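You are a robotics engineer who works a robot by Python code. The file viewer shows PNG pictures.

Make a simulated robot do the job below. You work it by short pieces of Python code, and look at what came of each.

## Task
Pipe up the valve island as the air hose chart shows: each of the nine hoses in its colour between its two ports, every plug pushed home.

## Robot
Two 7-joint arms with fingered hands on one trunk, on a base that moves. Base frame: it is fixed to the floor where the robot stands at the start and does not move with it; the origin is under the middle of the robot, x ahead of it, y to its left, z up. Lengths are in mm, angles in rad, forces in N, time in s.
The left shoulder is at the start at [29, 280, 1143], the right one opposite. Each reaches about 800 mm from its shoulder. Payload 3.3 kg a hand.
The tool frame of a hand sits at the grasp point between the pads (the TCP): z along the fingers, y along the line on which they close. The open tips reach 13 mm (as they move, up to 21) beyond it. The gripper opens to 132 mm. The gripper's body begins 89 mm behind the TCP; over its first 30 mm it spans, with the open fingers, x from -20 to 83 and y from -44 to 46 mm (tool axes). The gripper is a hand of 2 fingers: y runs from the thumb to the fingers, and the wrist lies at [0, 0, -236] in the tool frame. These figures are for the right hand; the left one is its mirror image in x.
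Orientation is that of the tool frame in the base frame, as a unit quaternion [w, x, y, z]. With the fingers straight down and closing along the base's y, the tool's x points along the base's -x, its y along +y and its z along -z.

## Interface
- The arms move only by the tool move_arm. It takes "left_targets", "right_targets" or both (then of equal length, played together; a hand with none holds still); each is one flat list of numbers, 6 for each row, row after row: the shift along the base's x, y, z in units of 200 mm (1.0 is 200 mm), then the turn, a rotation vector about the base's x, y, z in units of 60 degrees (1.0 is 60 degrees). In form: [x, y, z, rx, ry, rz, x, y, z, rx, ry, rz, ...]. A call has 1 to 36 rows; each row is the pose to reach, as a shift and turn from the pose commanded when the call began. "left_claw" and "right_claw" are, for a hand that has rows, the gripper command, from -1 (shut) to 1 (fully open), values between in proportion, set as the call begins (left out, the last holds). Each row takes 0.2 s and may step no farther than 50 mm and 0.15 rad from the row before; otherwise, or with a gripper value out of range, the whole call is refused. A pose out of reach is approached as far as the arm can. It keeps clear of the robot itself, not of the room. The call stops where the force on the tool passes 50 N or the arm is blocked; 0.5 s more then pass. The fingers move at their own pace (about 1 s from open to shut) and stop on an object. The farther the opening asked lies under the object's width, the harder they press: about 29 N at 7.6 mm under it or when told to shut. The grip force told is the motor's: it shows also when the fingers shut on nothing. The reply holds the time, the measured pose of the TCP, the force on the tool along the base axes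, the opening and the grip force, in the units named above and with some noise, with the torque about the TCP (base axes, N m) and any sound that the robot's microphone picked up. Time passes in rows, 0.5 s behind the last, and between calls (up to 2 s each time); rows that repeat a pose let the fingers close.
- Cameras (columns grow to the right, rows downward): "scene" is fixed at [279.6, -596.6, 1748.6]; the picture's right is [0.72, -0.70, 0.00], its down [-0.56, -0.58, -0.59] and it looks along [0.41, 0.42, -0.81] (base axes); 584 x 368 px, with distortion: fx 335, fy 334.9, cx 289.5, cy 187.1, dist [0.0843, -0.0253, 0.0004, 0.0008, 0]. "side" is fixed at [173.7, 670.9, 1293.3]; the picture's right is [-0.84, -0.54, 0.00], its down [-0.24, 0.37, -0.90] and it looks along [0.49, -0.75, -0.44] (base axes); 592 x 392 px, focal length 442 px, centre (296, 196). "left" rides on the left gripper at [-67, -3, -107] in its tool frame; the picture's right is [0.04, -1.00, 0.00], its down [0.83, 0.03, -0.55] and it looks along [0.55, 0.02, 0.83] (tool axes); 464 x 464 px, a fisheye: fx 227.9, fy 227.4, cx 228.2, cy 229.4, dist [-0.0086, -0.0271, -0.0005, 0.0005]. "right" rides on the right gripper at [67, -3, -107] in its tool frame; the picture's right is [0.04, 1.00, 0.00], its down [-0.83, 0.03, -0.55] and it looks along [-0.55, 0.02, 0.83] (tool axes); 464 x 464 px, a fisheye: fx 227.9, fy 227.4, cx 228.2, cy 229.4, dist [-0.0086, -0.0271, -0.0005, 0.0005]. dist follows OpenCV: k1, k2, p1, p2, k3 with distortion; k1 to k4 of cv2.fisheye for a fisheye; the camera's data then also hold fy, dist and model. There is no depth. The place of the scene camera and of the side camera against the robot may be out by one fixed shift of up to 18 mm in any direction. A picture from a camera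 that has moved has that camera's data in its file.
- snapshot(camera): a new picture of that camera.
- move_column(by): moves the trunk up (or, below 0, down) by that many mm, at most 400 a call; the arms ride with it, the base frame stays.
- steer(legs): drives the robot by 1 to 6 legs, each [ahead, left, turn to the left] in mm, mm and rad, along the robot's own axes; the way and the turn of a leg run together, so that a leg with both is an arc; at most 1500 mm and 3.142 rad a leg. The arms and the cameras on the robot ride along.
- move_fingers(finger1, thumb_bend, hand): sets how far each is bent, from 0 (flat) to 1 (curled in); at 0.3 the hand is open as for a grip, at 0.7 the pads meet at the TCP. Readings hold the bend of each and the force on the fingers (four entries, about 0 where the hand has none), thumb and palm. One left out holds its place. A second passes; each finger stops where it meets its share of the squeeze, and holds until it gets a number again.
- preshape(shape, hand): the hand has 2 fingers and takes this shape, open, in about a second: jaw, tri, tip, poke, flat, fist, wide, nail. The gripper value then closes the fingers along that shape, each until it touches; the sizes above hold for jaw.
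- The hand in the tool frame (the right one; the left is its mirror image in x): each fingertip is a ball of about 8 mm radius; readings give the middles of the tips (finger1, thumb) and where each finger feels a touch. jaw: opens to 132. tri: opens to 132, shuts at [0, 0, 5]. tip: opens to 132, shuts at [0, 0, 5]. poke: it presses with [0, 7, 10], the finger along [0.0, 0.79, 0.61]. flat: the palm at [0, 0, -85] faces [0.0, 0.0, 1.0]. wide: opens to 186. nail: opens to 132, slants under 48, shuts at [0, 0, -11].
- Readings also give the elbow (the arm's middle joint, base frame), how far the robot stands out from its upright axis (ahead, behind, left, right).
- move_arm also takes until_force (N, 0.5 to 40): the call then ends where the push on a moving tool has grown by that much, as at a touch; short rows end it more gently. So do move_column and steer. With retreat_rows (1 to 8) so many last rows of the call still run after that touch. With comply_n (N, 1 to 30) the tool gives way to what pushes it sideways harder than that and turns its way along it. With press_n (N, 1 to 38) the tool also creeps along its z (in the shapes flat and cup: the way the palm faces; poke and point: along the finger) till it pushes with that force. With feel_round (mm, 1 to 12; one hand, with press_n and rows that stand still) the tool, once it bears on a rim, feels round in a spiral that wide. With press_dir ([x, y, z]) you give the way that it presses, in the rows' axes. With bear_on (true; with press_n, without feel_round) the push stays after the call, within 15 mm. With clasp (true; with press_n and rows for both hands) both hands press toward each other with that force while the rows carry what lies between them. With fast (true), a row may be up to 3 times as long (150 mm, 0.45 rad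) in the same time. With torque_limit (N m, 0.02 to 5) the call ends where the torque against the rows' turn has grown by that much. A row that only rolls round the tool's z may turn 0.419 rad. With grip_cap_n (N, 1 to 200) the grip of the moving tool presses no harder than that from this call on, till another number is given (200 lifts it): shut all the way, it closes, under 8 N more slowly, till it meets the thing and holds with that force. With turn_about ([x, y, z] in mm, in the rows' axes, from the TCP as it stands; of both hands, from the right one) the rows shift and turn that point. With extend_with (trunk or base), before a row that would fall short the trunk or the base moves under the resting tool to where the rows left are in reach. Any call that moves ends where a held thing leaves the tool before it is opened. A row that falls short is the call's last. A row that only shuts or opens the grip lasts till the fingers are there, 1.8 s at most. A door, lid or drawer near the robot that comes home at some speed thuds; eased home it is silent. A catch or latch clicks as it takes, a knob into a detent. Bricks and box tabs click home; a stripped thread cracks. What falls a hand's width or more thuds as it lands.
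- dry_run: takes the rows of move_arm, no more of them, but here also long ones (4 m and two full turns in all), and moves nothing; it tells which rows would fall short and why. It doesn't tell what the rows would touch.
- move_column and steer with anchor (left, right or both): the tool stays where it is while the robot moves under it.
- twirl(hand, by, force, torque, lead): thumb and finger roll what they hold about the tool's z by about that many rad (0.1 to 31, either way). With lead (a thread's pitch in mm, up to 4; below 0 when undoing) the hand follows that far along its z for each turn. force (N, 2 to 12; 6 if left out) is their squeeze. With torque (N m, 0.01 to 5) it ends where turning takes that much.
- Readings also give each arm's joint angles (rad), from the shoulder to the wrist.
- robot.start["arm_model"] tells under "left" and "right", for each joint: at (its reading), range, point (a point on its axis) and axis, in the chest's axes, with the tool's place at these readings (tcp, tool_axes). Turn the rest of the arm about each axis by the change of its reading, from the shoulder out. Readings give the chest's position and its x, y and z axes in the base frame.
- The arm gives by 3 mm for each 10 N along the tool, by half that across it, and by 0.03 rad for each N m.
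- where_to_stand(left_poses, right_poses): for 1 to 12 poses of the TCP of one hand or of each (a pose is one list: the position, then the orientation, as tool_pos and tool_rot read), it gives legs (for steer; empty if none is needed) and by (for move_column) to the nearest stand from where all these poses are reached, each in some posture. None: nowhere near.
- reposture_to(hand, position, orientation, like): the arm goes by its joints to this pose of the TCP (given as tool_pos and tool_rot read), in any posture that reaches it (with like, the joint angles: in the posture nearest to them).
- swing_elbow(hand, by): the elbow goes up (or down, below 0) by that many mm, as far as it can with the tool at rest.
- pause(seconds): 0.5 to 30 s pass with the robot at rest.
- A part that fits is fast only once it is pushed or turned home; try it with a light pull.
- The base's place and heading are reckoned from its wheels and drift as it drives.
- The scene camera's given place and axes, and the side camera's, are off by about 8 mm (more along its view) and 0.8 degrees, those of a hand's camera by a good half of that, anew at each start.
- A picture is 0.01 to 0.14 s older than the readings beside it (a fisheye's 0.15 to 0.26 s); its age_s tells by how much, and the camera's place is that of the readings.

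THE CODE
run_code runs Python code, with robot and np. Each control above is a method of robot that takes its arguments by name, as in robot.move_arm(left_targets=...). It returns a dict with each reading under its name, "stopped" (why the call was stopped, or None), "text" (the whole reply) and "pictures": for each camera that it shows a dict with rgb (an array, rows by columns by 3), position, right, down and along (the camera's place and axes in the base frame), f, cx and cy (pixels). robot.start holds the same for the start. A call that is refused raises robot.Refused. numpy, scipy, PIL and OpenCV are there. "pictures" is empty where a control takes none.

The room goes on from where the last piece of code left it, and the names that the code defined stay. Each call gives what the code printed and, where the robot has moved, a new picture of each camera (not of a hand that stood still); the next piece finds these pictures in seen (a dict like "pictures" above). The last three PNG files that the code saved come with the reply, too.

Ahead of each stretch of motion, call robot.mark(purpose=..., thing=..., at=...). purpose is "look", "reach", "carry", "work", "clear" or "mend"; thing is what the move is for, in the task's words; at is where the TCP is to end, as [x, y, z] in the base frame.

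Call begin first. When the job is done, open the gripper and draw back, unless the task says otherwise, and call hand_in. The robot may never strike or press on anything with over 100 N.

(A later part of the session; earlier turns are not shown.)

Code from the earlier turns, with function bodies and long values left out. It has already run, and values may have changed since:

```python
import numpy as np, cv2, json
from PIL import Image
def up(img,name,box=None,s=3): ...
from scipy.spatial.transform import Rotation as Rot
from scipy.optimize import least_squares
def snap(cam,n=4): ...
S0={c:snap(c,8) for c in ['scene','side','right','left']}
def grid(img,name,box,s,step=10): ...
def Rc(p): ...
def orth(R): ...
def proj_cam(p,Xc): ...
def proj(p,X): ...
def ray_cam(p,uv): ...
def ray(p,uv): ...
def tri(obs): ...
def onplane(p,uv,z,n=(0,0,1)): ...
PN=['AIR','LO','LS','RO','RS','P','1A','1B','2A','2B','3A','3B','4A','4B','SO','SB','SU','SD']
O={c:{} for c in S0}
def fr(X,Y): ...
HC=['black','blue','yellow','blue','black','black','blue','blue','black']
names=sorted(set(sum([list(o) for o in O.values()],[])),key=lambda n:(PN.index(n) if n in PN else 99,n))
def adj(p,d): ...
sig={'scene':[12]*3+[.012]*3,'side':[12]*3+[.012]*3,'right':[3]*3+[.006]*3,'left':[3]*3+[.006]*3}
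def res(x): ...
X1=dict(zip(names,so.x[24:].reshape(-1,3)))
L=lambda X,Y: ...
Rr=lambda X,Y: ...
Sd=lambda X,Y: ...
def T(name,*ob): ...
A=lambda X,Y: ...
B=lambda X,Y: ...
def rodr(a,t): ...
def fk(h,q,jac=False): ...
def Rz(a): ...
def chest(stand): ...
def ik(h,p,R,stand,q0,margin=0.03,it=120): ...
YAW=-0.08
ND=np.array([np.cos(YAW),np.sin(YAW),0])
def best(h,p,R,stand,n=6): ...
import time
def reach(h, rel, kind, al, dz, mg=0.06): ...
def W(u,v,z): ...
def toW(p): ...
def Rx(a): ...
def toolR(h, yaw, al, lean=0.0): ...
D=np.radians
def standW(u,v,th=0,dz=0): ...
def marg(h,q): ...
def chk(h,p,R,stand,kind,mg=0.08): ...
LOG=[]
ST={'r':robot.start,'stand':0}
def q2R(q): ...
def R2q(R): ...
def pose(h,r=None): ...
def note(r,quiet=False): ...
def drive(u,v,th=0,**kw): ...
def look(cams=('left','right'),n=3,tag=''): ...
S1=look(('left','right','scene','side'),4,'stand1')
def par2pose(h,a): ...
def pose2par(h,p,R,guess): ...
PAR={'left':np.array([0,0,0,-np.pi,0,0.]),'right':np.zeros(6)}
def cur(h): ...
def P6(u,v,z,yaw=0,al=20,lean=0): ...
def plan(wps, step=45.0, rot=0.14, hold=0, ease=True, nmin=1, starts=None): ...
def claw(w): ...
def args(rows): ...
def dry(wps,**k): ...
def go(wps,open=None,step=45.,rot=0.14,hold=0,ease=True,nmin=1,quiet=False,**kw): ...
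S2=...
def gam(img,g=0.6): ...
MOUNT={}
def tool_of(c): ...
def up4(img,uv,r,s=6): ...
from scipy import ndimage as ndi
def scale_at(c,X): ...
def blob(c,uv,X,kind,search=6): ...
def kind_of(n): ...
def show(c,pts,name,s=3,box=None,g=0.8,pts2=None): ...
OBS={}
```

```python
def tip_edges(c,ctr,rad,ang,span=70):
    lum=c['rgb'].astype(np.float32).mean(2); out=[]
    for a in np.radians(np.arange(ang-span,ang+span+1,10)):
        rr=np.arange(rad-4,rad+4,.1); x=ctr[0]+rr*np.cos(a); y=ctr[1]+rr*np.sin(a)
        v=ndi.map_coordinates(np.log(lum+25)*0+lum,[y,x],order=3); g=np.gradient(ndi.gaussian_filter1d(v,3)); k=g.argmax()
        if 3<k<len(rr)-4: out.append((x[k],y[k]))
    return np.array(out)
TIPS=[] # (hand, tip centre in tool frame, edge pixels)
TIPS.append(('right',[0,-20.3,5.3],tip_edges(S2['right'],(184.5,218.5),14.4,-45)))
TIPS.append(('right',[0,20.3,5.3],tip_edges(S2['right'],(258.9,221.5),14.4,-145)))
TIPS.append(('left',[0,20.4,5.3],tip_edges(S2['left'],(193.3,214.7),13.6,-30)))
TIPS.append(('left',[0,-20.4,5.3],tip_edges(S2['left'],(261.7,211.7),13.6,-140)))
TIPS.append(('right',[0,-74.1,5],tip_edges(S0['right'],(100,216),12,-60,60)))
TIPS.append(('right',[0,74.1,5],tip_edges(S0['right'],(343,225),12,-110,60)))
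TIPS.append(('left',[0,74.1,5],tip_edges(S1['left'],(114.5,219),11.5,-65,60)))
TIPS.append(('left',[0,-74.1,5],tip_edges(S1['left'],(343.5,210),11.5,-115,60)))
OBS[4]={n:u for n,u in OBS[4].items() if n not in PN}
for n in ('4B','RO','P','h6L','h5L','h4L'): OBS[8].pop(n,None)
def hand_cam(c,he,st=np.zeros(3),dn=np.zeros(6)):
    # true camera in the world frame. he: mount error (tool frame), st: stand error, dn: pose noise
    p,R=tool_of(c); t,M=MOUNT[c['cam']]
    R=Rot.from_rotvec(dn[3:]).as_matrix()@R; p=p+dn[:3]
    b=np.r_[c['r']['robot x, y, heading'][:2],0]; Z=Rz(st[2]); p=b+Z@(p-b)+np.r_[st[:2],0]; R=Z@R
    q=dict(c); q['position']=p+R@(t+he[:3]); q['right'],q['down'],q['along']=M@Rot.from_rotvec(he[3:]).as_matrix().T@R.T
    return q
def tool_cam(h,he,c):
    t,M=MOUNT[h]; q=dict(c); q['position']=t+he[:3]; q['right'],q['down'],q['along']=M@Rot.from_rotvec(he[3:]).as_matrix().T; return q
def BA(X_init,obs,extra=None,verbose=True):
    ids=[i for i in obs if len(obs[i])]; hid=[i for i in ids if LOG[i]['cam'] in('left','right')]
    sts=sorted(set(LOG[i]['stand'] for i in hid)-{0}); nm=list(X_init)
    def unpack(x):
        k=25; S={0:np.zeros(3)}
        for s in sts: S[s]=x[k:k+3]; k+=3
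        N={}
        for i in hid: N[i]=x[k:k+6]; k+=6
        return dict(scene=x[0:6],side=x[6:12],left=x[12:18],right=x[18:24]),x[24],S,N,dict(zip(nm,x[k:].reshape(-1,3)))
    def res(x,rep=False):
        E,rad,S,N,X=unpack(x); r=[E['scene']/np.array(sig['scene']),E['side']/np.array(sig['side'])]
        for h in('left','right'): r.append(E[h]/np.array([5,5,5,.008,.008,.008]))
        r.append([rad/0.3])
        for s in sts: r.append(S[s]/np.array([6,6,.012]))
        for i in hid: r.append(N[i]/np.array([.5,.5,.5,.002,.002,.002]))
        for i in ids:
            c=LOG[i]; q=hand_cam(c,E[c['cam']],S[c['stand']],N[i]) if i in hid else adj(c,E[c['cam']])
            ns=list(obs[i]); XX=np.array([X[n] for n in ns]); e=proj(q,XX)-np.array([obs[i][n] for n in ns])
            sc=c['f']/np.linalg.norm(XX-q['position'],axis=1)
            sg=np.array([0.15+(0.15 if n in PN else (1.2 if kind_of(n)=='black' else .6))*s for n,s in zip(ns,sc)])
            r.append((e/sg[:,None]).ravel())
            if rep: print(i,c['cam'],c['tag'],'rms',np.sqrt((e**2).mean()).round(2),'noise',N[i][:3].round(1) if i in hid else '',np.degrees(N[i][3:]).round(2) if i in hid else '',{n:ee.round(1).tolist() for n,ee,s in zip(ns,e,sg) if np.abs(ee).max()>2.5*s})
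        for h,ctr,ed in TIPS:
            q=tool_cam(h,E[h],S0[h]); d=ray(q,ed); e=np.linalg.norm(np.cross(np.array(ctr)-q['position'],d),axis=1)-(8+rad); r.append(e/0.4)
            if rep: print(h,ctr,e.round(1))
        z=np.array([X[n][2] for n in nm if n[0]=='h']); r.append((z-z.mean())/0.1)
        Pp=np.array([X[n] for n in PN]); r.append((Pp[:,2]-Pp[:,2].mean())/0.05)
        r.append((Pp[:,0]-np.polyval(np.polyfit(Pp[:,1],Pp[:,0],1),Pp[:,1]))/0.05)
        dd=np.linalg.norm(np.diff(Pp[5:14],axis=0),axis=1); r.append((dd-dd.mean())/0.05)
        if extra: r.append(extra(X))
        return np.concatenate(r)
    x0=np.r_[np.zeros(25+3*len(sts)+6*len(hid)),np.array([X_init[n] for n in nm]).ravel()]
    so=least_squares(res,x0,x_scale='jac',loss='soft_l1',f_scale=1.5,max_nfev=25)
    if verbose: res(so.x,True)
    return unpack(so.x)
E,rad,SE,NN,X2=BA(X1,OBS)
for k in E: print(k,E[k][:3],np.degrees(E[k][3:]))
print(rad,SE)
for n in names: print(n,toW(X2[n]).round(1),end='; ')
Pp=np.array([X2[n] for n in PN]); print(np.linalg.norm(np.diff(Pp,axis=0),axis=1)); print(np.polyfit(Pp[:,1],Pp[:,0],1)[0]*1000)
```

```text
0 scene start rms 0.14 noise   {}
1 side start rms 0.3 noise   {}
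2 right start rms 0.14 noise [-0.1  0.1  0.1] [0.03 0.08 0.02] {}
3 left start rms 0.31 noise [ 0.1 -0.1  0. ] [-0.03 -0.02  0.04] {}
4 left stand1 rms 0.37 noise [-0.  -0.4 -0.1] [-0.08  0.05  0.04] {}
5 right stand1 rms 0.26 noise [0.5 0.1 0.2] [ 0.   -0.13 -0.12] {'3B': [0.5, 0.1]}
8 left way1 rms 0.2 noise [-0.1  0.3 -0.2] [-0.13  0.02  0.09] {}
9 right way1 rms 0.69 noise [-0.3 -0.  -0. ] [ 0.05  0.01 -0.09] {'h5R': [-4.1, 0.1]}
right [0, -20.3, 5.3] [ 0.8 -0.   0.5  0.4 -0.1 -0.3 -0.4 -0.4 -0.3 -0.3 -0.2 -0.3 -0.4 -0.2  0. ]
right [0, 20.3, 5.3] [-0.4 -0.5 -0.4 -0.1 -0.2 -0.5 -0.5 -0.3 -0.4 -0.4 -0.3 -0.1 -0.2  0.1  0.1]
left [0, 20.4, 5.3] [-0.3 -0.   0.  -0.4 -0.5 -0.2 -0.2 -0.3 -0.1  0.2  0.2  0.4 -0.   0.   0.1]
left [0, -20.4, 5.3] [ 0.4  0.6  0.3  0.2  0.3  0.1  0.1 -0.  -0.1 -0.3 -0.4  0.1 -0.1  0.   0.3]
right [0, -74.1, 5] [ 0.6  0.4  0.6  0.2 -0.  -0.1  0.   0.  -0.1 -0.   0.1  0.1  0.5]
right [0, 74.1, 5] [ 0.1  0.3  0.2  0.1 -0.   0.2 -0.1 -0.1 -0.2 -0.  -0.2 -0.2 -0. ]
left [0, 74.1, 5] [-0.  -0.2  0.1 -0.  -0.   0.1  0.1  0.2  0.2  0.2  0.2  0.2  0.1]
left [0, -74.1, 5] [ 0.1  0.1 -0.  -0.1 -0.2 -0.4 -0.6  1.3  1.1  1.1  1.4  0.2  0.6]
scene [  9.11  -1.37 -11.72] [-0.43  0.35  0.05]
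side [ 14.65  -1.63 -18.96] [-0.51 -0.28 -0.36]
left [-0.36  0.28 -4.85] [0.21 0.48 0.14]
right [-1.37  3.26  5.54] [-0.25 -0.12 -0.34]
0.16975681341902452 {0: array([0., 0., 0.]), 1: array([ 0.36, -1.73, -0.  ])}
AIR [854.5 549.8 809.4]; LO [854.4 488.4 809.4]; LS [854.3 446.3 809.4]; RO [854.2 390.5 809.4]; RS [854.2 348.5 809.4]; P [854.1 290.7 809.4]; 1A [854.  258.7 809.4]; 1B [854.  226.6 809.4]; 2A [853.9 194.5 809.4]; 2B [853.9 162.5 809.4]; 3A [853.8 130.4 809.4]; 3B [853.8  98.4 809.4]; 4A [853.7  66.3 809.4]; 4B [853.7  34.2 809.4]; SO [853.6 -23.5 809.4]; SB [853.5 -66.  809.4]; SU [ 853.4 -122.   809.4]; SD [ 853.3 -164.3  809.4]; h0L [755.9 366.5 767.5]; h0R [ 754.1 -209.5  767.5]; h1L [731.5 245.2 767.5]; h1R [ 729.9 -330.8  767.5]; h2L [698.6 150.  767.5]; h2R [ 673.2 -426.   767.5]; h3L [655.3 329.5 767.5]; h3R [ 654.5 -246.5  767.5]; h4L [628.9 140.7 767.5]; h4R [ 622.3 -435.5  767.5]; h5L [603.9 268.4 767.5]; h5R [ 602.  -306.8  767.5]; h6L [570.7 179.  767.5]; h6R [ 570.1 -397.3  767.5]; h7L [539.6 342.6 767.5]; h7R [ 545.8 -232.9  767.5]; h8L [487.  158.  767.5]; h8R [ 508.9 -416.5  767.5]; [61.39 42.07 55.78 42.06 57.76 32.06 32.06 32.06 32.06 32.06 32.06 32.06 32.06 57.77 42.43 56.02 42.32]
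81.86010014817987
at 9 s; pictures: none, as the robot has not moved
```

```python
TC={h:tool_cam(h,E[h],S0[h]) for h in ('left','right')}
def f5(X,Y,b): return (b[0]+X/5-.5,b[1]+Y/5-.5)
for h,b,pts in (('right',(70,180),dict(th_d=(437,222),th_m=(138,400),f_d=(1128,228),f_m=(1350,440))),('left',(90,175),dict(f_d=(350,210),f_m=(152,393),th_d=(980,205),th_m=(1255,362)))):
    for n,u in pts.items():
        print(h,n,[onplane(TC[h],f5(*u,b),(1 if h=='right' else -1)*xx,(1,0,0))[0].round(1) for xx in (10,12)])
c=hand_cam(S2['left'],E['left'],SE[1],NN[8])
f9=lambda X,Y:(170+X/9-.5,20+Y/9-.5)
for n,u,z in (('blue rear top',(851,489),767.5),('rear bot',(869,604),767.5),('front top',(1095,476),767.5),('front bot',(1110,588),767.5),('pin',(1235,528),767.5),('ferrule end',(786,552),767.5),
  ('blk top rear1',(175,192),773.7),('blk top rear2',(187,240),773.7),('blk top f1',(433,142),773.7),('blk top f2',(443,196),773.7),('s1',(169,165),770),('s2',(197,270),770),('pin',(597,145),767.5),('pinside1',(500,130),767.5),('pinside2',(508,178),767.5)):
    print(n,toW(onplane(c,f9(*u),z)[0]).round(1))
cr=hand_cam(S2['right'],E['right'],SE[1],NN[9])
for n,u in (('port l',(720,367)),('port r',(789,367)),('hole l',(743,367)),('hole r',(766,367))): print(n,toW(onplane(cr,f5(*u,(70,180)),853.3,ND)[0]).round(1))
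for n,u in (('bottom edge',(800,237)),): print(n,toW(onplane(cr,f5(*u,(70,180)),854,ND)[0]).round(1))
grid(gam(S2['side']['rgb']),'a.png',(130,150,230,250),10)
```

```text
right th_d [array([ 10. , -29.7, -16.1]), array([ 12. , -28.6, -19.1])]
right th_m [array([ 10. , -48.4, -43.1]), array([ 12. , -46.7, -45.2])]
right f_d [array([ 10. ,  35. , -12.6]), array([ 12. ,  33.7, -15.9])]
right f_m [array([ 10. ,  46.6, -42.6]), array([ 12. ,  44.9, -44.7])]
left f_d [array([-10. ,  35. , -12.7]), array([-12. ,  33.7, -16.1])]
left f_m [array([-10. ,  46.3, -42.4]), array([-12. ,  44.5, -44.8])]
left th_d [array([-10. , -29.2, -16.8]), array([-12. , -28.3, -20.1])]
left th_m [array([-10. , -48.1, -43.6]), array([-12. , -46.5, -46. ])]
blue rear top [648.9 315.8 767.5]
rear bot [662.7 316.  767.5]
front top [649.1 342.2 767.5]
front bot [662.7 342.7 767.5]
pin [655.7 357.6 767.5]
ferrule end [655.6 308.  767.5]
blk top rear1 [601.8 255.7 773.7]
blk top rear2 [607.6 255.6 773.7]
blk top f1 [602.3 280.9 773.7]
blk top f2 [608.7 280.7 773.7]
s1 [598.4 255.2 770. ]
s2 [611.4 255.3 770. ]
pin [605.4 296.4 767.5]
pinside1 [602.  287.4 767.5]
pinside2 [607.8 287.2 767.5]
port l [ 853.3 -173.5  808.7]
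port r [ 853.3 -155.3  809.1]
hole l [ 853.3 -167.4  808.8]
hole r [ 853.3 -161.3  808.9]
bottom edge [ 854.  -152.6  762.4]
at 9 s; pictures: a.png
```

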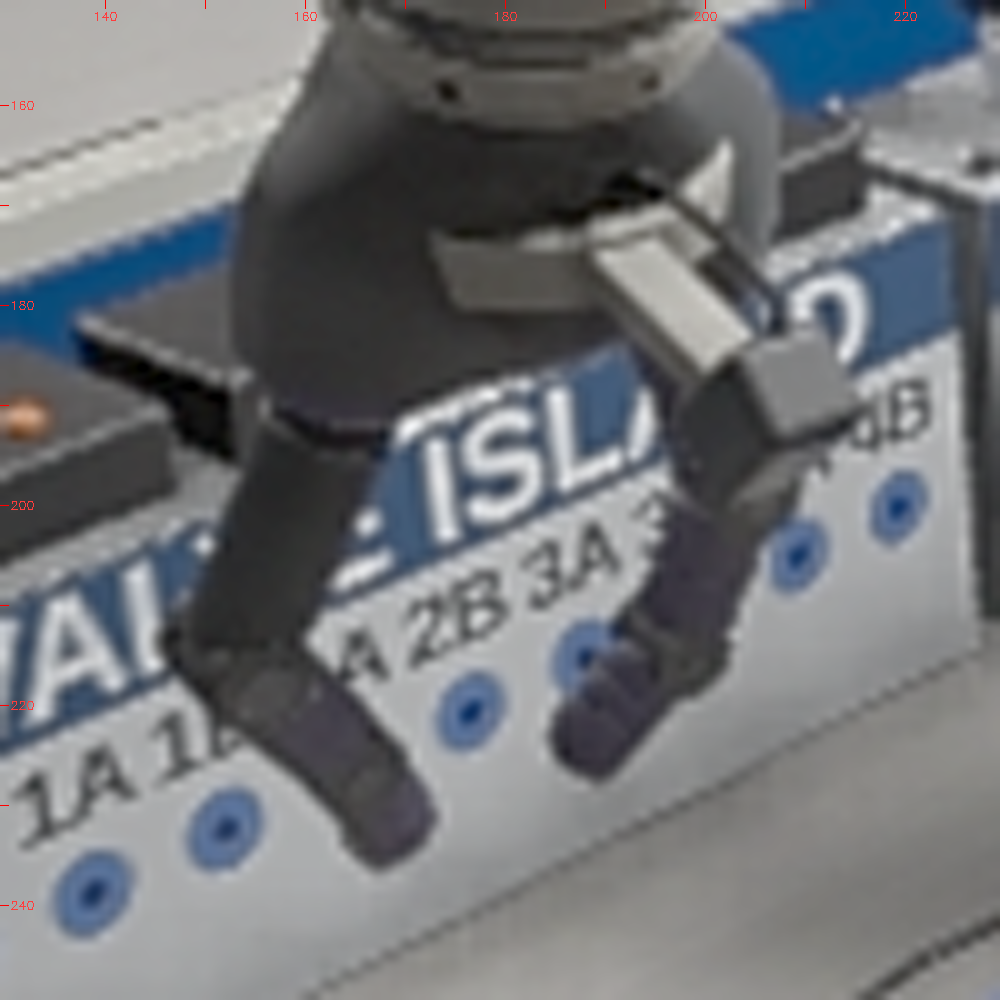

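```python
AL=20; ZT=761.0
def to_rep(X,st,r=None):
    r=r or ST['r']; b=np.r_[r['robot x, y, heading'][:2],0]; return b+Rz(-st[2])@(np.asarray(X)-np.r_[st[:2],0]-b)
def exact(h):
    c=dict(robot.snapshot(camera=h)['pictures'][h],cam=h); return tool_of(c)
def cur(h):
    PAR[h]=pose2par(h,*exact(h),PAR[h]); return PAR[h].copy()
def grip_par(h,Xw,yaw,dz=0,back=3.0):
    # Xw: plug centre (W, reported frame), yaw: where the pin points (rad, W)
    d=np.array([np.cos(yaw),np.sin(yaw),0]); p=Xw-d*(back+5.3*np.sin(D(AL)))
    return np.array([p[0],p[1],ZT+8.1+5.3*np.cos(D(AL))+dz,yaw,D(AL),0])
wp={'left':[grip_par('left',toW(to_rep(X2['h0L'],SE[1])),D(90),28)],'right':[grip_par('right',toW(to_rep(X2['h0R'],SE[1])),D(-90),28)]}
print(wp)
r=dry(wp)
if 'short' not in r['text']:
    robot.mark(purpose='reach',thing='both plugs of the black hose',at=W(*wp['left'][0][:3]).round().tolist())
    r=go(wp,open={'left':22,'right':22}); print(r['left_fingertips'],r['right_fingertips'],r['left_bend'])
    S3=look(('left','right'),4,'hover h0')
    print(cur('left'),cur('right'))
    grid(gam(S3['left']['rgb'],.7),'a.png',(140,100,320,280),6,20); grid(gam(S3['right']['rgb'],.8),'b.png',(140,100,320,280),6,20)
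```

```text
{'left': [array([754.95, 363.91, 802.08,   1.57,   0.35,   0.  ])], 'right': [array([ 753.84, -202.43,  802.08,   -1.57,    0.35,    0.  ])]}
14 rows: every row is in reach
left fingertips at the last pose, as now bent (base frame): [[800.0, 301.0, 798.0], [760.0, 305.0, 798.0]]
right fingertips at the last pose, as now bent (base frame): [[755.0, -266.0, 798.0], [714.0, -262.0, 798.0]]
t 12.8 stopped: None base [282.5, -14.4, -0.08] chest z 1142.9
  left W [753.5 362.1 802.2] F [ 0.6  0.9 -0.3] T [0.01, -0.02, -0.01] open 22.1 gf 0.1 q [ 1.77  0.34 -2.17  1.24 -1.37  0.09  2.45]
  right W [ 753.8 -202.7  802. ] F [0.1 0.3 0.1] T [-0.08, -0.02, 0.01] open 22.6 gf 0.1 q [ 1.74 -0.1  -2.24  0.98 -1.38  0.3   2.61]
  >> ["left joints allow a turn about the tool's z of: [5.585, -0.524]", "right joints allow a turn about the tool's z of: [0.349, -5.76]"]
[[-0.2, 19.0, 5.9], [-0.3, -19.4, 5.1]] [[0.1, 18.8, 5.3], [0.0, -19.5, 4.4]] [0.63, 0.63]
[753.22 362.91 803.58   1.57   0.35   0.  ] [ 753.15 -203.23  801.73   -1.57    0.35   -0.  ]
at 13 s; pictures: scene, right, left, side, a.png, b.png
```

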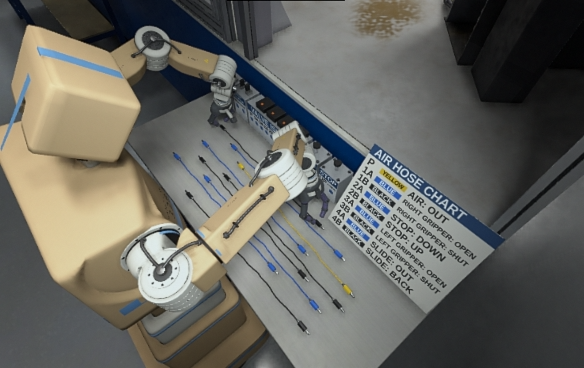

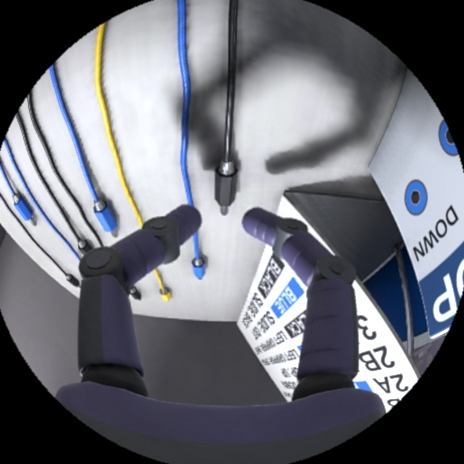

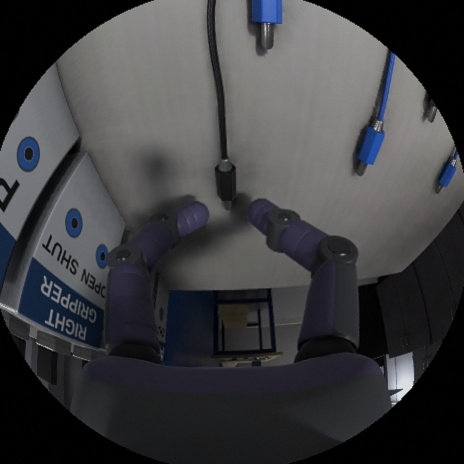

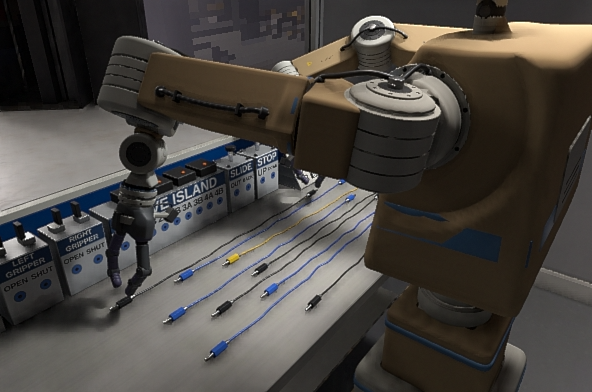

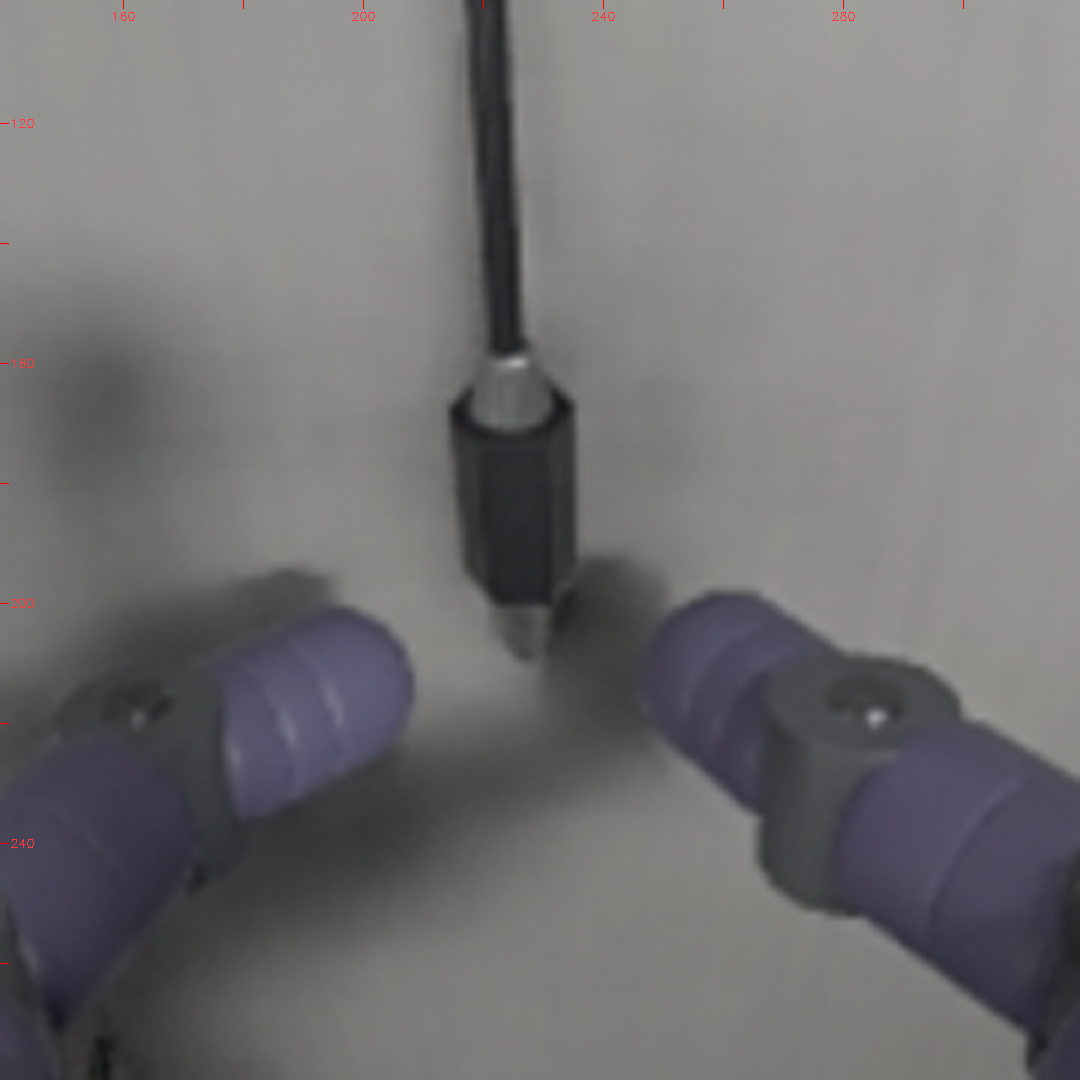

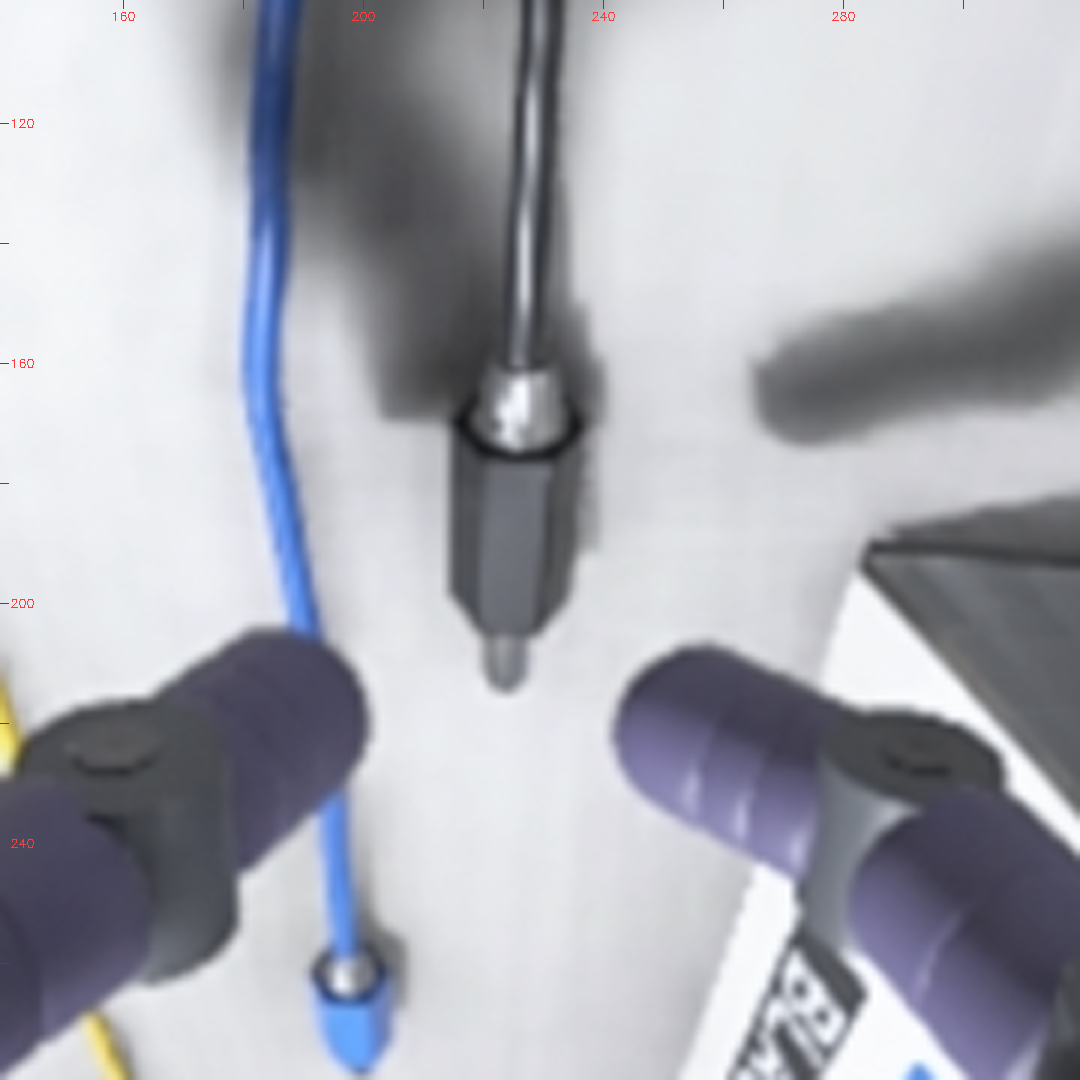

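```python
from scipy.optimize import minimize
PM=dict(R=7.0,L=26.,pl=15.,pr=3.,fr=4.7,fl=8.,fe=3.0)
def plug_edges(cam_l,M=PM):
    # points and tangents of visible edges in the plug frame (x = pin direction, flats up/down); cam_l camera in the plug frame
    R,Lh=M['R'],M['L']/2; a=np.radians(np.arange(6)*60); V=np.stack([np.cos(a),np.sin(a)],1)*R
    Nf=np.stack([np.cos(a+np.pi/6),np.sin(a+np.pi/6)],1); vis=(cam_l[1:]@Nf.T)>R*np.cos(np.pi/6)
    P=[];T_=[];Wt=[]
    def seg(p,q,n,w):
        for t in (np.arange(n)+.5)/n: P.append(p+(q-p)*t); T_.append((q-p)/np.linalg.norm(q-p)); Wt.append(w)
    for i in range(6):
        j=(i+1)%6
        if vis[i] or vis[i-1]: seg(np.r_[-Lh,V[i]],np.r_[Lh,V[i]],12,1. if vis[i]!=vis[i-1] else .5)
        if vis[i] or cam_l[0]>Lh: seg(np.r_[Lh,V[i]],np.r_[Lh,V[j]],4,1.)
        if vis[i]: seg(np.r_[-Lh,V[i]],np.r_[-Lh,V[j]],4,.7)
        elif cam_l[0]<-Lh: seg(np.r_[-Lh,V[i]],np.r_[-Lh,V[j]],4,.5)
    e=cam_l[1:]/np.linalg.norm(cam_l[1:]); s=np.array([-e[1],e[0]]); pr=M['pr']; tip=Lh+M['pl']
    for sg in(-1,1): seg(np.r_[Lh,sg*pr*s],np.r_[tip-pr,sg*pr*s],8,1.)
    c=np.array([tip-pr,0,0]); w=(c-cam_l)/np.linalg.norm(c-cam_l); s3=np.r_[0,s]; f=np.cross(s3,w); f*=np.sign(f[0])
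    for t in np.radians(np.arange(-75,76,25)): P.append(c+pr*(np.cos(t)*f+np.sin(t)*s3)); T_.append(-np.sin(t)*f+np.cos(t)*s3); Wt.append(1.)
    for t in np.radians(np.arange(-80,81,20)): P.append(np.r_[-Lh-.01,M['fr']*(np.cos(t)*e+np.sin(t)*s)]); T_.append(np.r_[0,-np.sin(t)*e+np.cos(t)*s]); Wt.append(.7)
    P=np.array(P);T_=np.array(T_);Wt=np.array(Wt)
    d=cam_l-P; d/=np.linalg.norm(d,axis=1)[:,None]; Q=P[:,None]+d[:,None]*np.arange(1,32,.7)[None,:,None]
    rr=np.hypot(Q[...,1],Q[...,2]); x=Q[...,0]
    ins=((np.abs(x)<Lh-.2)&((Q[...,1:]@Nf.T).max(-1)<R*np.cos(np.pi/6)-.2))|((x<-Lh)&(x>-Lh-M['fl'])&(rr<M['fr']+(M['fe']-M['fr'])*(-Lh-x)/M['fl']-.3))|((x<-Lh)&(rr<2.2))
    k=~ins.any(1); return P[k],T_[k],Wt[k]
def Ry(a): return rodr(np.array([0,1.,0]),a)
def plugR(yaw,pitch=0,roll=0): return Rz(yaw)@Ry(-pitch)@Rx(roll)
def grads(img,s):
    f=(img.astype(np.float32)/255)**.6*255
    return [np.stack([ndi.gaussian_filter(f[...,k],s,order=o) for k in range(3)],-1) for o in((0,1),(1,0))]
def samp(G,uv): return cv2.remap(G,uv[:,:1].astype(np.float32),uv[:,1:].astype(np.float32),cv2.INTER_CUBIC)[:,0]
def fit_plug(c,posef,x0,sig0,M=PM,balls=(),nst=6,prior=0.3,scales=(1.6,0.8)):
    # posef(x)->(centre,R) in the camera's frame of reference
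    x0=np.array(x0,float); sig0=np.array(sig0,float); rs=np.random.default_rng(1)
    def mk(x,G):
        p,R=posef(x); P,T_,Wt=plug_edges((c['position']-p)@R,M)
        X=p+P@R.T; d=X-c['position']; dist=np.linalg.norm(d,axis=1); d/=dist[:,None]; k=np.ones(len(P),bool)
        for b in balls: k&=np.linalg.norm(np.cross(b-c['position'],d),axis=1)>8.3
        P,T_,Wt=P[k],T_[k],Wt[k]
        def f(y):
            p,R=posef(x0+y*sig0); u=proj(c,np.vstack([p+P@R.T,p+(P+.3*T_)@R.T])); uv=u[:len(P)]; t=u[len(P):]-uv; t/=np.linalg.norm(t,axis=1)[:,None]+1e-9
            g=samp(G[0],uv)*(-t[:,1:])+samp(G[1],uv)*t[:,:1]; m=np.sqrt((g**2).mean(1))
            return -(Wt*np.log1p(m/4)).sum()+prior*(y**2).sum()
        return f,P
    G=[grads(c['rgb'],s) for s in scales]; out=[]
    for k in range(nst):
        y=np.zeros(len(x0)) if k==0 else rs.normal(0,.7,len(x0))
        for g in G:
            f,P=mk(x0+y*sig0,g); s=minimize(f,y,method='Nelder-Mead',options=dict(initial_simplex=np.vstack([y,y+.3*np.eye(len(y))]),xatol=.01,fatol=.02,maxfev=500)); y=s.x
        out.append((s.fun,x0+y*sig0,P))
    out.sort(key=lambda a:a[0]); f,x,P=out[0]; p,R=posef(x)
    return x,f,proj(c,p+P@R.T),out
def overlay(c,uv,box,s=8,g=.7,marks=()):
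    im=cv2.resize(gam(c['rgb'],g)[box[1]:box[3],box[0]:box[2]],None,fx=s,fy=s,interpolation=cv2.INTER_CUBIC).copy()
    for u in uv: cv2.circle(im,(int((u[0]-box[0]+.5)*s),int((u[1]-box[1]+.5)*s)),1,(255,0,0),-1)
    for u in marks: cv2.drawMarker(im,(int((u[0]-box[0]+.5)*s),int((u[1]-box[1]+.5)*s)),(0,255,0),0,12,1)
    return im
def repcam(c): return hand_cam(c,E[c['cam']])
ZP=767.3
def table_plug(c,Xg,yaw,z=None,sg=(2,2,.05),**k):
    q=repcam(c); z=z or ZP
    pf=lambda x:(W(x[0],x[1],z),plugR(YAW+x[2]))
    x,f,uv,out=fit_plug(q,pf,[Xg[0],Xg[1],yaw],sg,**k); m=uv.mean(0).astype(int)
    return x,f,overlay(c,uv,(m[0]-35,max(0,m[1]-40),m[0]+35,max(0,m[1]-40)+80),8)
t=time.time(); ims=[]; PK={}
for h,n,yw in(('left','h0L',90),('right','h0R',-90)):
    g=toW(to_rep(X2[n],SE[1])); x,f,im=table_plug(S3[h],g,D(yw)); print(h,g,x[:2],np.degrees(x[2]),f); ims.append(im); PK[h]=x
Image.fromarray(np.hstack(ims)).save('a.png'); print(time.time()-t)
```

```text
left [754.95 368.73 767.49] [754.2  367.94] 89.65445652979432 -120.57366690019643
right [ 753.84 -207.24  767.49] [ 754.42 -206.26] -90.06575090083531 -157.89065668373505
1.9717295169830322
at 13 s; pictures: a.png
```

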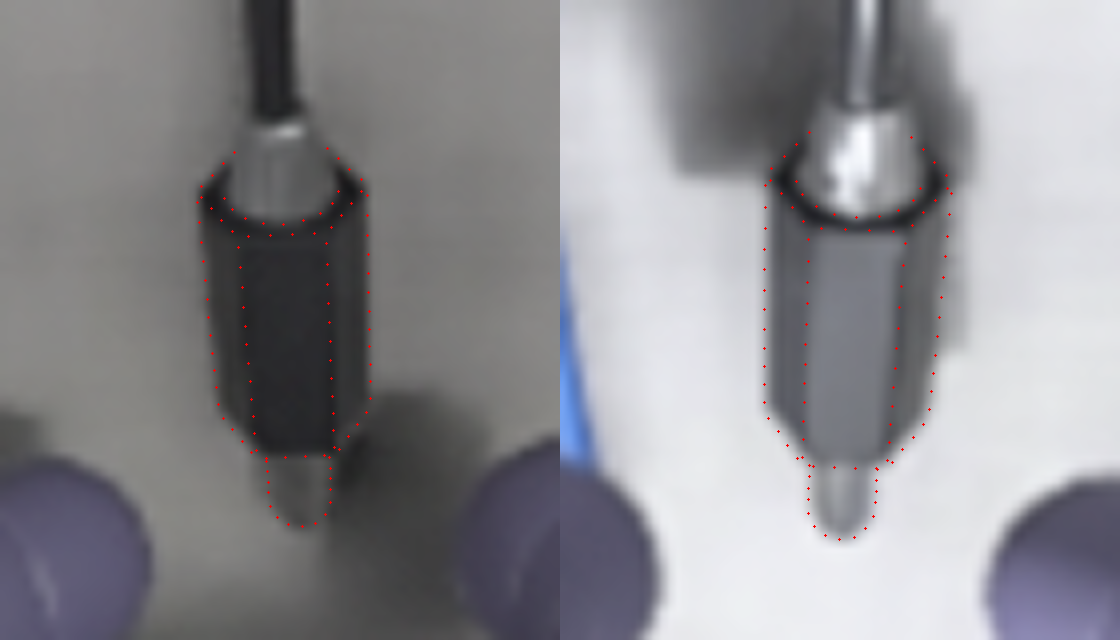

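```python
ZT=761.2
wp={h:[grip_par(h,np.r_[PK[h][:2],ZP],PK[h][2],-0.3)] for h in PK}
robot.mark(purpose='reach',thing='both plugs of the black hose',at=W(*wp['left'][0][:3]).round().tolist())
r=go(wp,step=9,hold=2)
print(wp); print(cur('left'),cur('right')); print(r['left_finger forces'],r['right_finger forces'],r['left_fingertips'],r['right_fingertips'])
S4=look(('left','right'),3,'down h0')
def both(S,name,box=(165,140,285,270),s=6):
    Image.fromarray(np.hstack([overlay(S[h],[],box,s) for h in ('left','right') if h in S])).save(name)
both(S4,'a.png')
```

```text
t 14.4 stopped: None base [282.5, -14.4, -0.08] chest z 1144.9
  left W [754.1 363.6 775.4] F [ 0.2 -0.3  5. ] T [0.01, 0.02, 0.01] open 22.4 gf 0.0 q [ 1.71  0.31 -2.21  1.19 -1.3   0.08  2.45]
  right W [ 755.2 -201.2  775.3] F [ 0.4 -0.4  2.1] T [-0.06, -0.04, -0.02] open 23.3 gf 0.0 q [ 1.66 -0.13 -2.27  0.89 -1.34  0.3   2.59]
  >> ["left joints allow a turn about the tool's z of: [5.585, -0.698]", "right joints allow a turn about the tool's z of: [0.524, -5.76]"]
{'left': [array([754.17, 363.12, 773.98,   1.56,   0.35,   0.  ])], 'right': [array([ 754.43, -201.45,  773.98,   -1.57,    0.35,    0.  ])]}
[753.37 363.29 775.26   1.57   0.35   0.  ] [ 754.92 -201.78  775.17   -1.57    0.34    0.  ]
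[2.8, 0.0, 0.1, 0.0, 2.6, 0.1] [1.5, 0.0, 0.0, 0.0, 0.0, 0.0] [[-0.2, 19.0, 5.9], [-0.2, -20.0, 3.4]] [[-0.6, 17.8, 5.4], [0.0, -19.5, 4.4]]
at 14 s; pictures: scene, right, left, side, a.png
```

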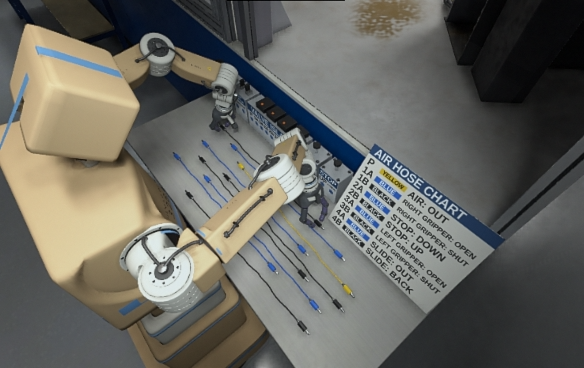

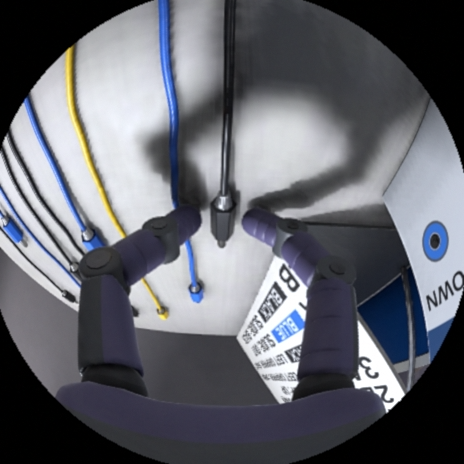

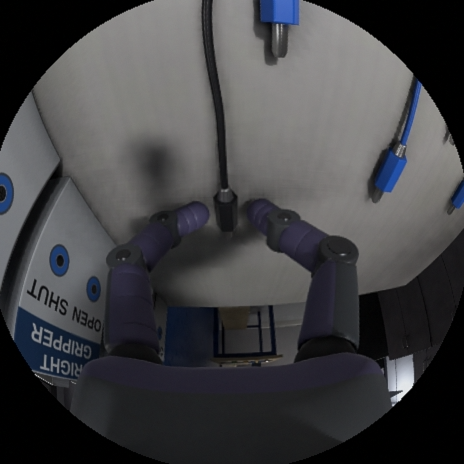

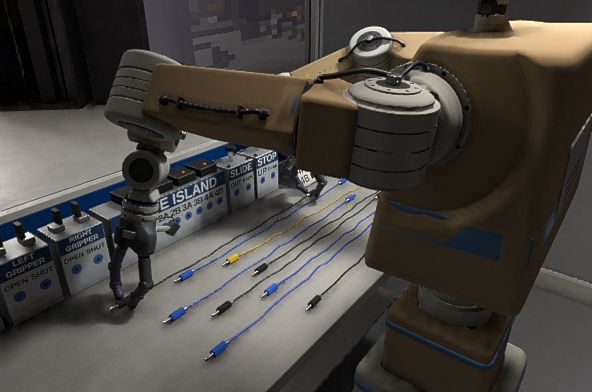

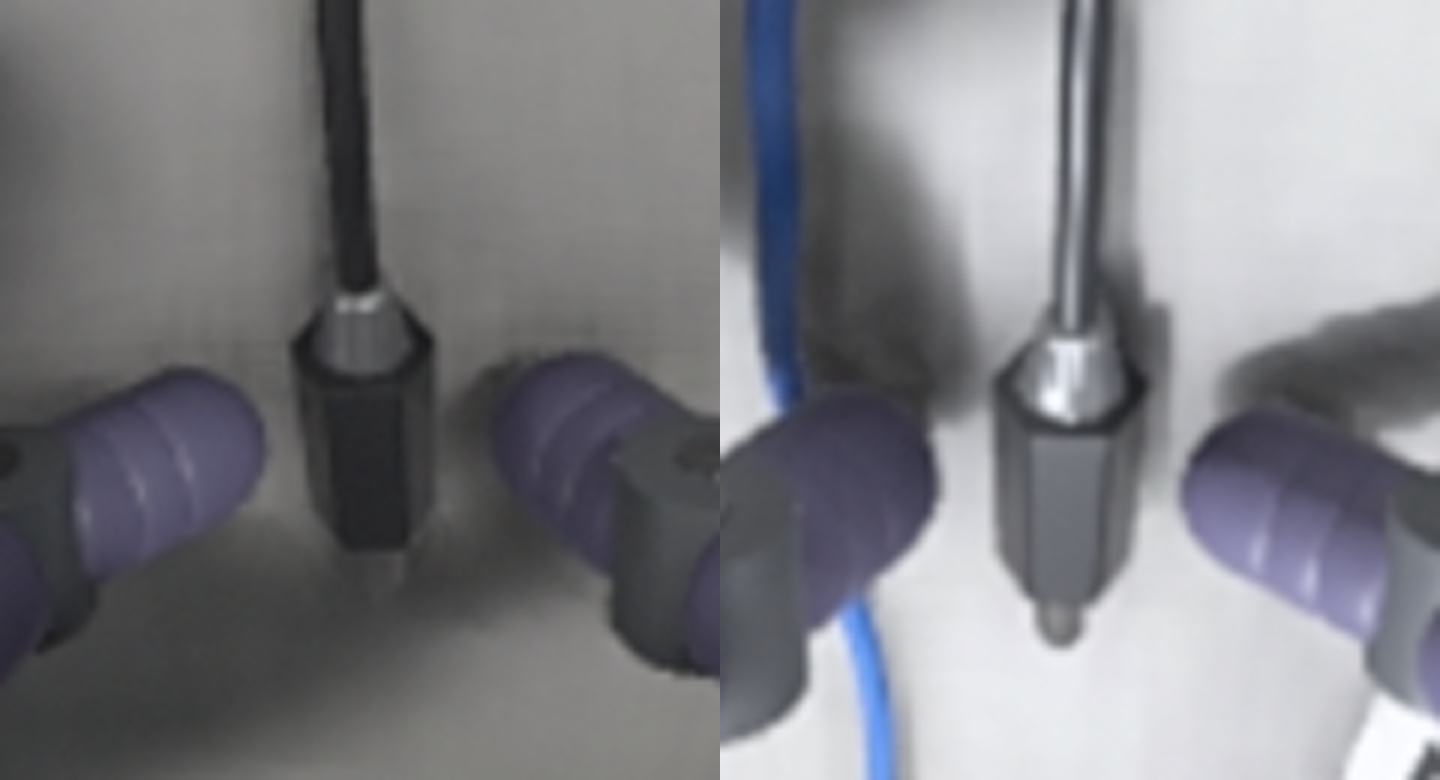

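```python
ZT=762.1; ZP=768.1
def still(hs,n=3,**kw):
    return note(robot.move_arm(**{h+'_targets':[0.]*(6*n) for h in hs},**kw))
robot.mark(purpose='reach',thing='both plugs of the black hose',at=exact('left')[0].round().tolist())
r=still(('left','right'),3,left_claw=-1,right_claw=-1)
print(cur('left'),cur('right')); print(r['left_finger forces'],r['right_finger forces'],r['left_fingertips'],r['right_fingertips'])
print(r['text'])
S5=look(('left','right'),3,'grip h0'); both(S5,'a.png')
```

```text
t 15.5 stopped: None base [282.5, -14.3, -0.08] chest z 1144.8
  left W [754.  363.6 775.3] F [-0.9  0.   4.7] T [0.03, 0.02, 0.02] open 8.5 gf 4.2 q [ 1.71  0.31 -2.21  1.19 -1.3   0.08  2.45]
  right W [ 755.1 -201.   775.1] F [ 0.2 -0.1  1.6] T [-0.02, 0.04, 0.0] open 10.5 gf 4.9 q [ 1.66 -0.13 -2.27  0.89 -1.34  0.3   2.58]
  >> ["left joints allow a turn about the tool's z of: [5.585, -0.698]", "right joints allow a turn about the tool's z of: [0.524, -5.76]"]
[753.21 363.26 775.23   1.57   0.35   0.  ] [ 754.87 -201.66  775.04   -1.57    0.34    0.  ]
[3.8, 0.0, 0.0, 0.1, 6.9, 0.1] [3.3, 0.1, 0.0, 0.0, 3.5, 0.0] [[-0.1, 12.4, 4.8], [-0.5, -13.4, 3.5]] [[-0.2, 12.3, 5.0], [-0.1, -13.3, 3.7]]
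time: 15.5
left_tool_pos: [780.6, 302.2, 775.3]
left_tool_rot: [-0.116, 0.725, 0.666, 0.128]
left_contact_force: [-0.9, 0.1, 4.7]
left_mean force: [-0.37, -0.13, 5.49]
left_torque: [0.03, 0.02, 0.02]
left_grip_width: 8.5
left_gripper_force: 4.2
left_shape: jaw
left_bend: [0.68, 0.67]
left_finger forces: [3.8, 0.0, 0.0, 0.1, 6.9, 0.1]
left_fingertips: [[-0.1, 12.4, 4.8], [-0.5, -13.4, 3.5]]
left_touch: [[-0.8, 7.0, 8.5], [-4.0, -11.6, 11.0]]
left_joint angles: [1.707, 0.311, -2.208, 1.187, -1.302, 0.08, 2.447]
left_elbow: [621.2, 306.6, 1155.5]
right_tool_pos: [736.6, -260.7, 775.1]
right_tool_rot: [0.115, 0.723, 0.669, -0.126]
right_contact_force: [0.2, -0.1, 1.6]
right_mean force: [-0.02, -0.18, 2.06]
right_torque: [-0.02, 0.04, 0.0]
right_grip_width: 10.5
right_gripper_force: 4.9
right_shape: jaw
right_bend: [0.68, 0.67]
right_finger forces: [3.3, 0.1, 0.0, 0.0, 3.5, 0.0]
right_fingertips: [[-0.2, 12.3, 5.0], [-0.1, -13.3, 3.7]]
right_touch: [[0.3, 6.0, 7.3], [2.5, -7.8, 8.0]]
right_joint angles: [1.663, -0.134, -2.272, 0.89, -1.339, 0.3, 2.585]
right_elbow: [577.4, -256.6, 1142.4]
left joints allow a turn about the tool's z of: [5.585, -0.698]
right joints allow a turn about the tool's z of: [0.524, -5.76]
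trunk travel left (down, up): [-425.0, 336.0]
robot x, y, heading: [282.5, -14.3, -0.08]
stands out: [526.0, 295.0, 425.0, 338.0]
chest position: [297.2, -13.7, 1144.8]
chest axes: [[0.9956, -0.0816, -0.0458], [0.0817, 0.9967, -0.0006], [0.0457, -0.0032, 0.9989]]
at 16 s; pictures: scene, right, left, side, a.png
```

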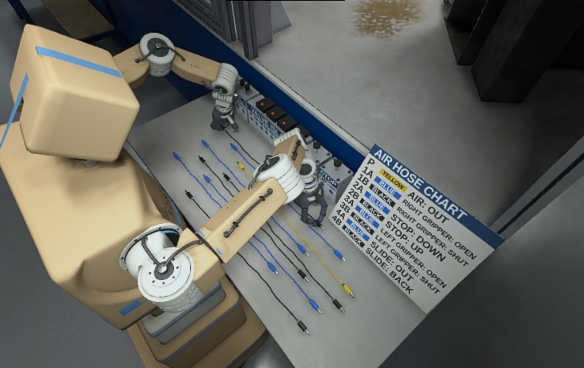

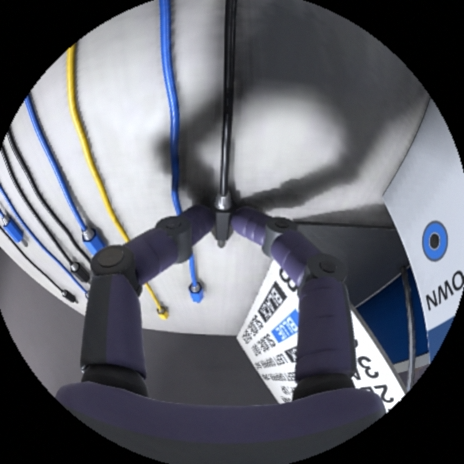

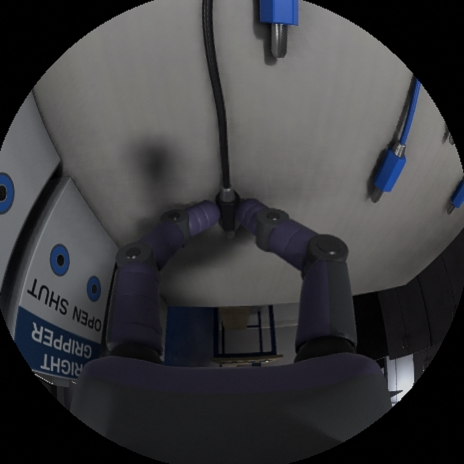

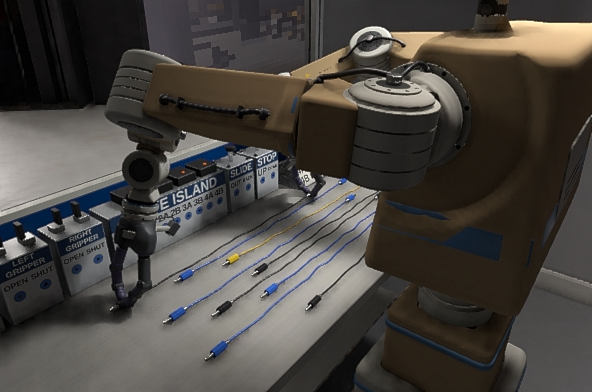

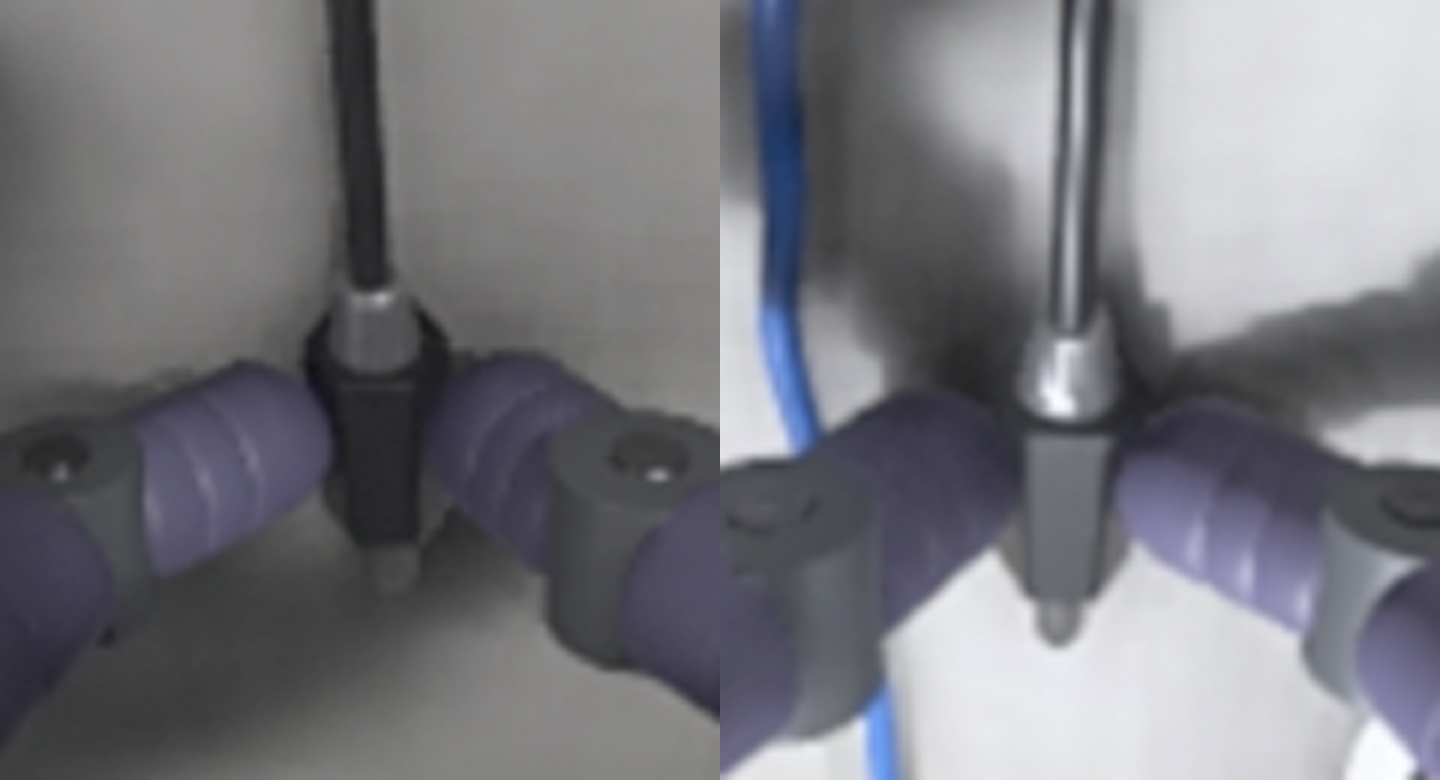

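```python
r=note(robot.pause(seconds=0.5)); print(r['left_finger forces'],r['right_finger forces'],r['left_fingertips'],r['right_fingertips'],r.get('left_touch'),r.get('right_touch'))
# plug height from two views
for h,yw in(('left',90),('right',-90)):
    for z in (765,767,769):
        a=table_plug(S3[h],PK[h],PK[h][2],z,nst=2); b=table_plug(S4[h],PK[h],PK[h][2],z,nst=3)
        print(h,z,a[0],round(a[1]),b[0],round(b[1]))
```

```text
t 16.0 stopped: None base [282.5, -14.4, -0.08] chest z 1144.9
  left W [754.  363.6 775.5] F [0.2 0.6 4.7] T [-0.02, 0.05, 0.01] open 7.4 gf 5.4 q [ 1.71  0.31 -2.21  1.19 -1.3   0.08  2.45]
  right W [ 755.1 -201.   775.3] F [0.3 0.2 1.8] T [0.01, -0.01, 0.04] open 8.4 gf 5.3 q [ 1.66 -0.13 -2.27  0.89 -1.34  0.3   2.59]
[5.2, 0.0, 0.0, 0.1, 7.5, 0.0] [5.0, 0.1, 0.1, 0.0, 4.0, 0.0] [[-0.5, 11.3, 5.6], [0.3, -13.0, 4.4]] [[1.0, 10.7, 4.9], [-0.7, -12.1, 4.0]] [[-0.9, 5.5, 9.1], [-2.6, -10.0, 10.7]] [[1.0, 6.8, 8.0], [1.0, -7.3, 7.3]]
left 765 [754.35 369.79   1.56] -120 [754.48 369.52   1.57] -95
left 767 [754.24 368.19   1.57] -121 [754.39 367.12   1.57] -94
left 769 [754.12 366.4    1.57] -120 [754.3  364.68   1.56] -89
right 765 [ 754.48 -208.44   -1.58] -160 [ 755.08 -208.75   -1.58] -144
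right 767 [ 754.43 -206.52   -1.57] -158 [ 755.35 -206.26   -1.58] -145
right 769 [ 754.45 -204.78   -1.57] -153 [ 755.32 -203.77   -1.58] -140
at 16 s; pictures: scene, side
```

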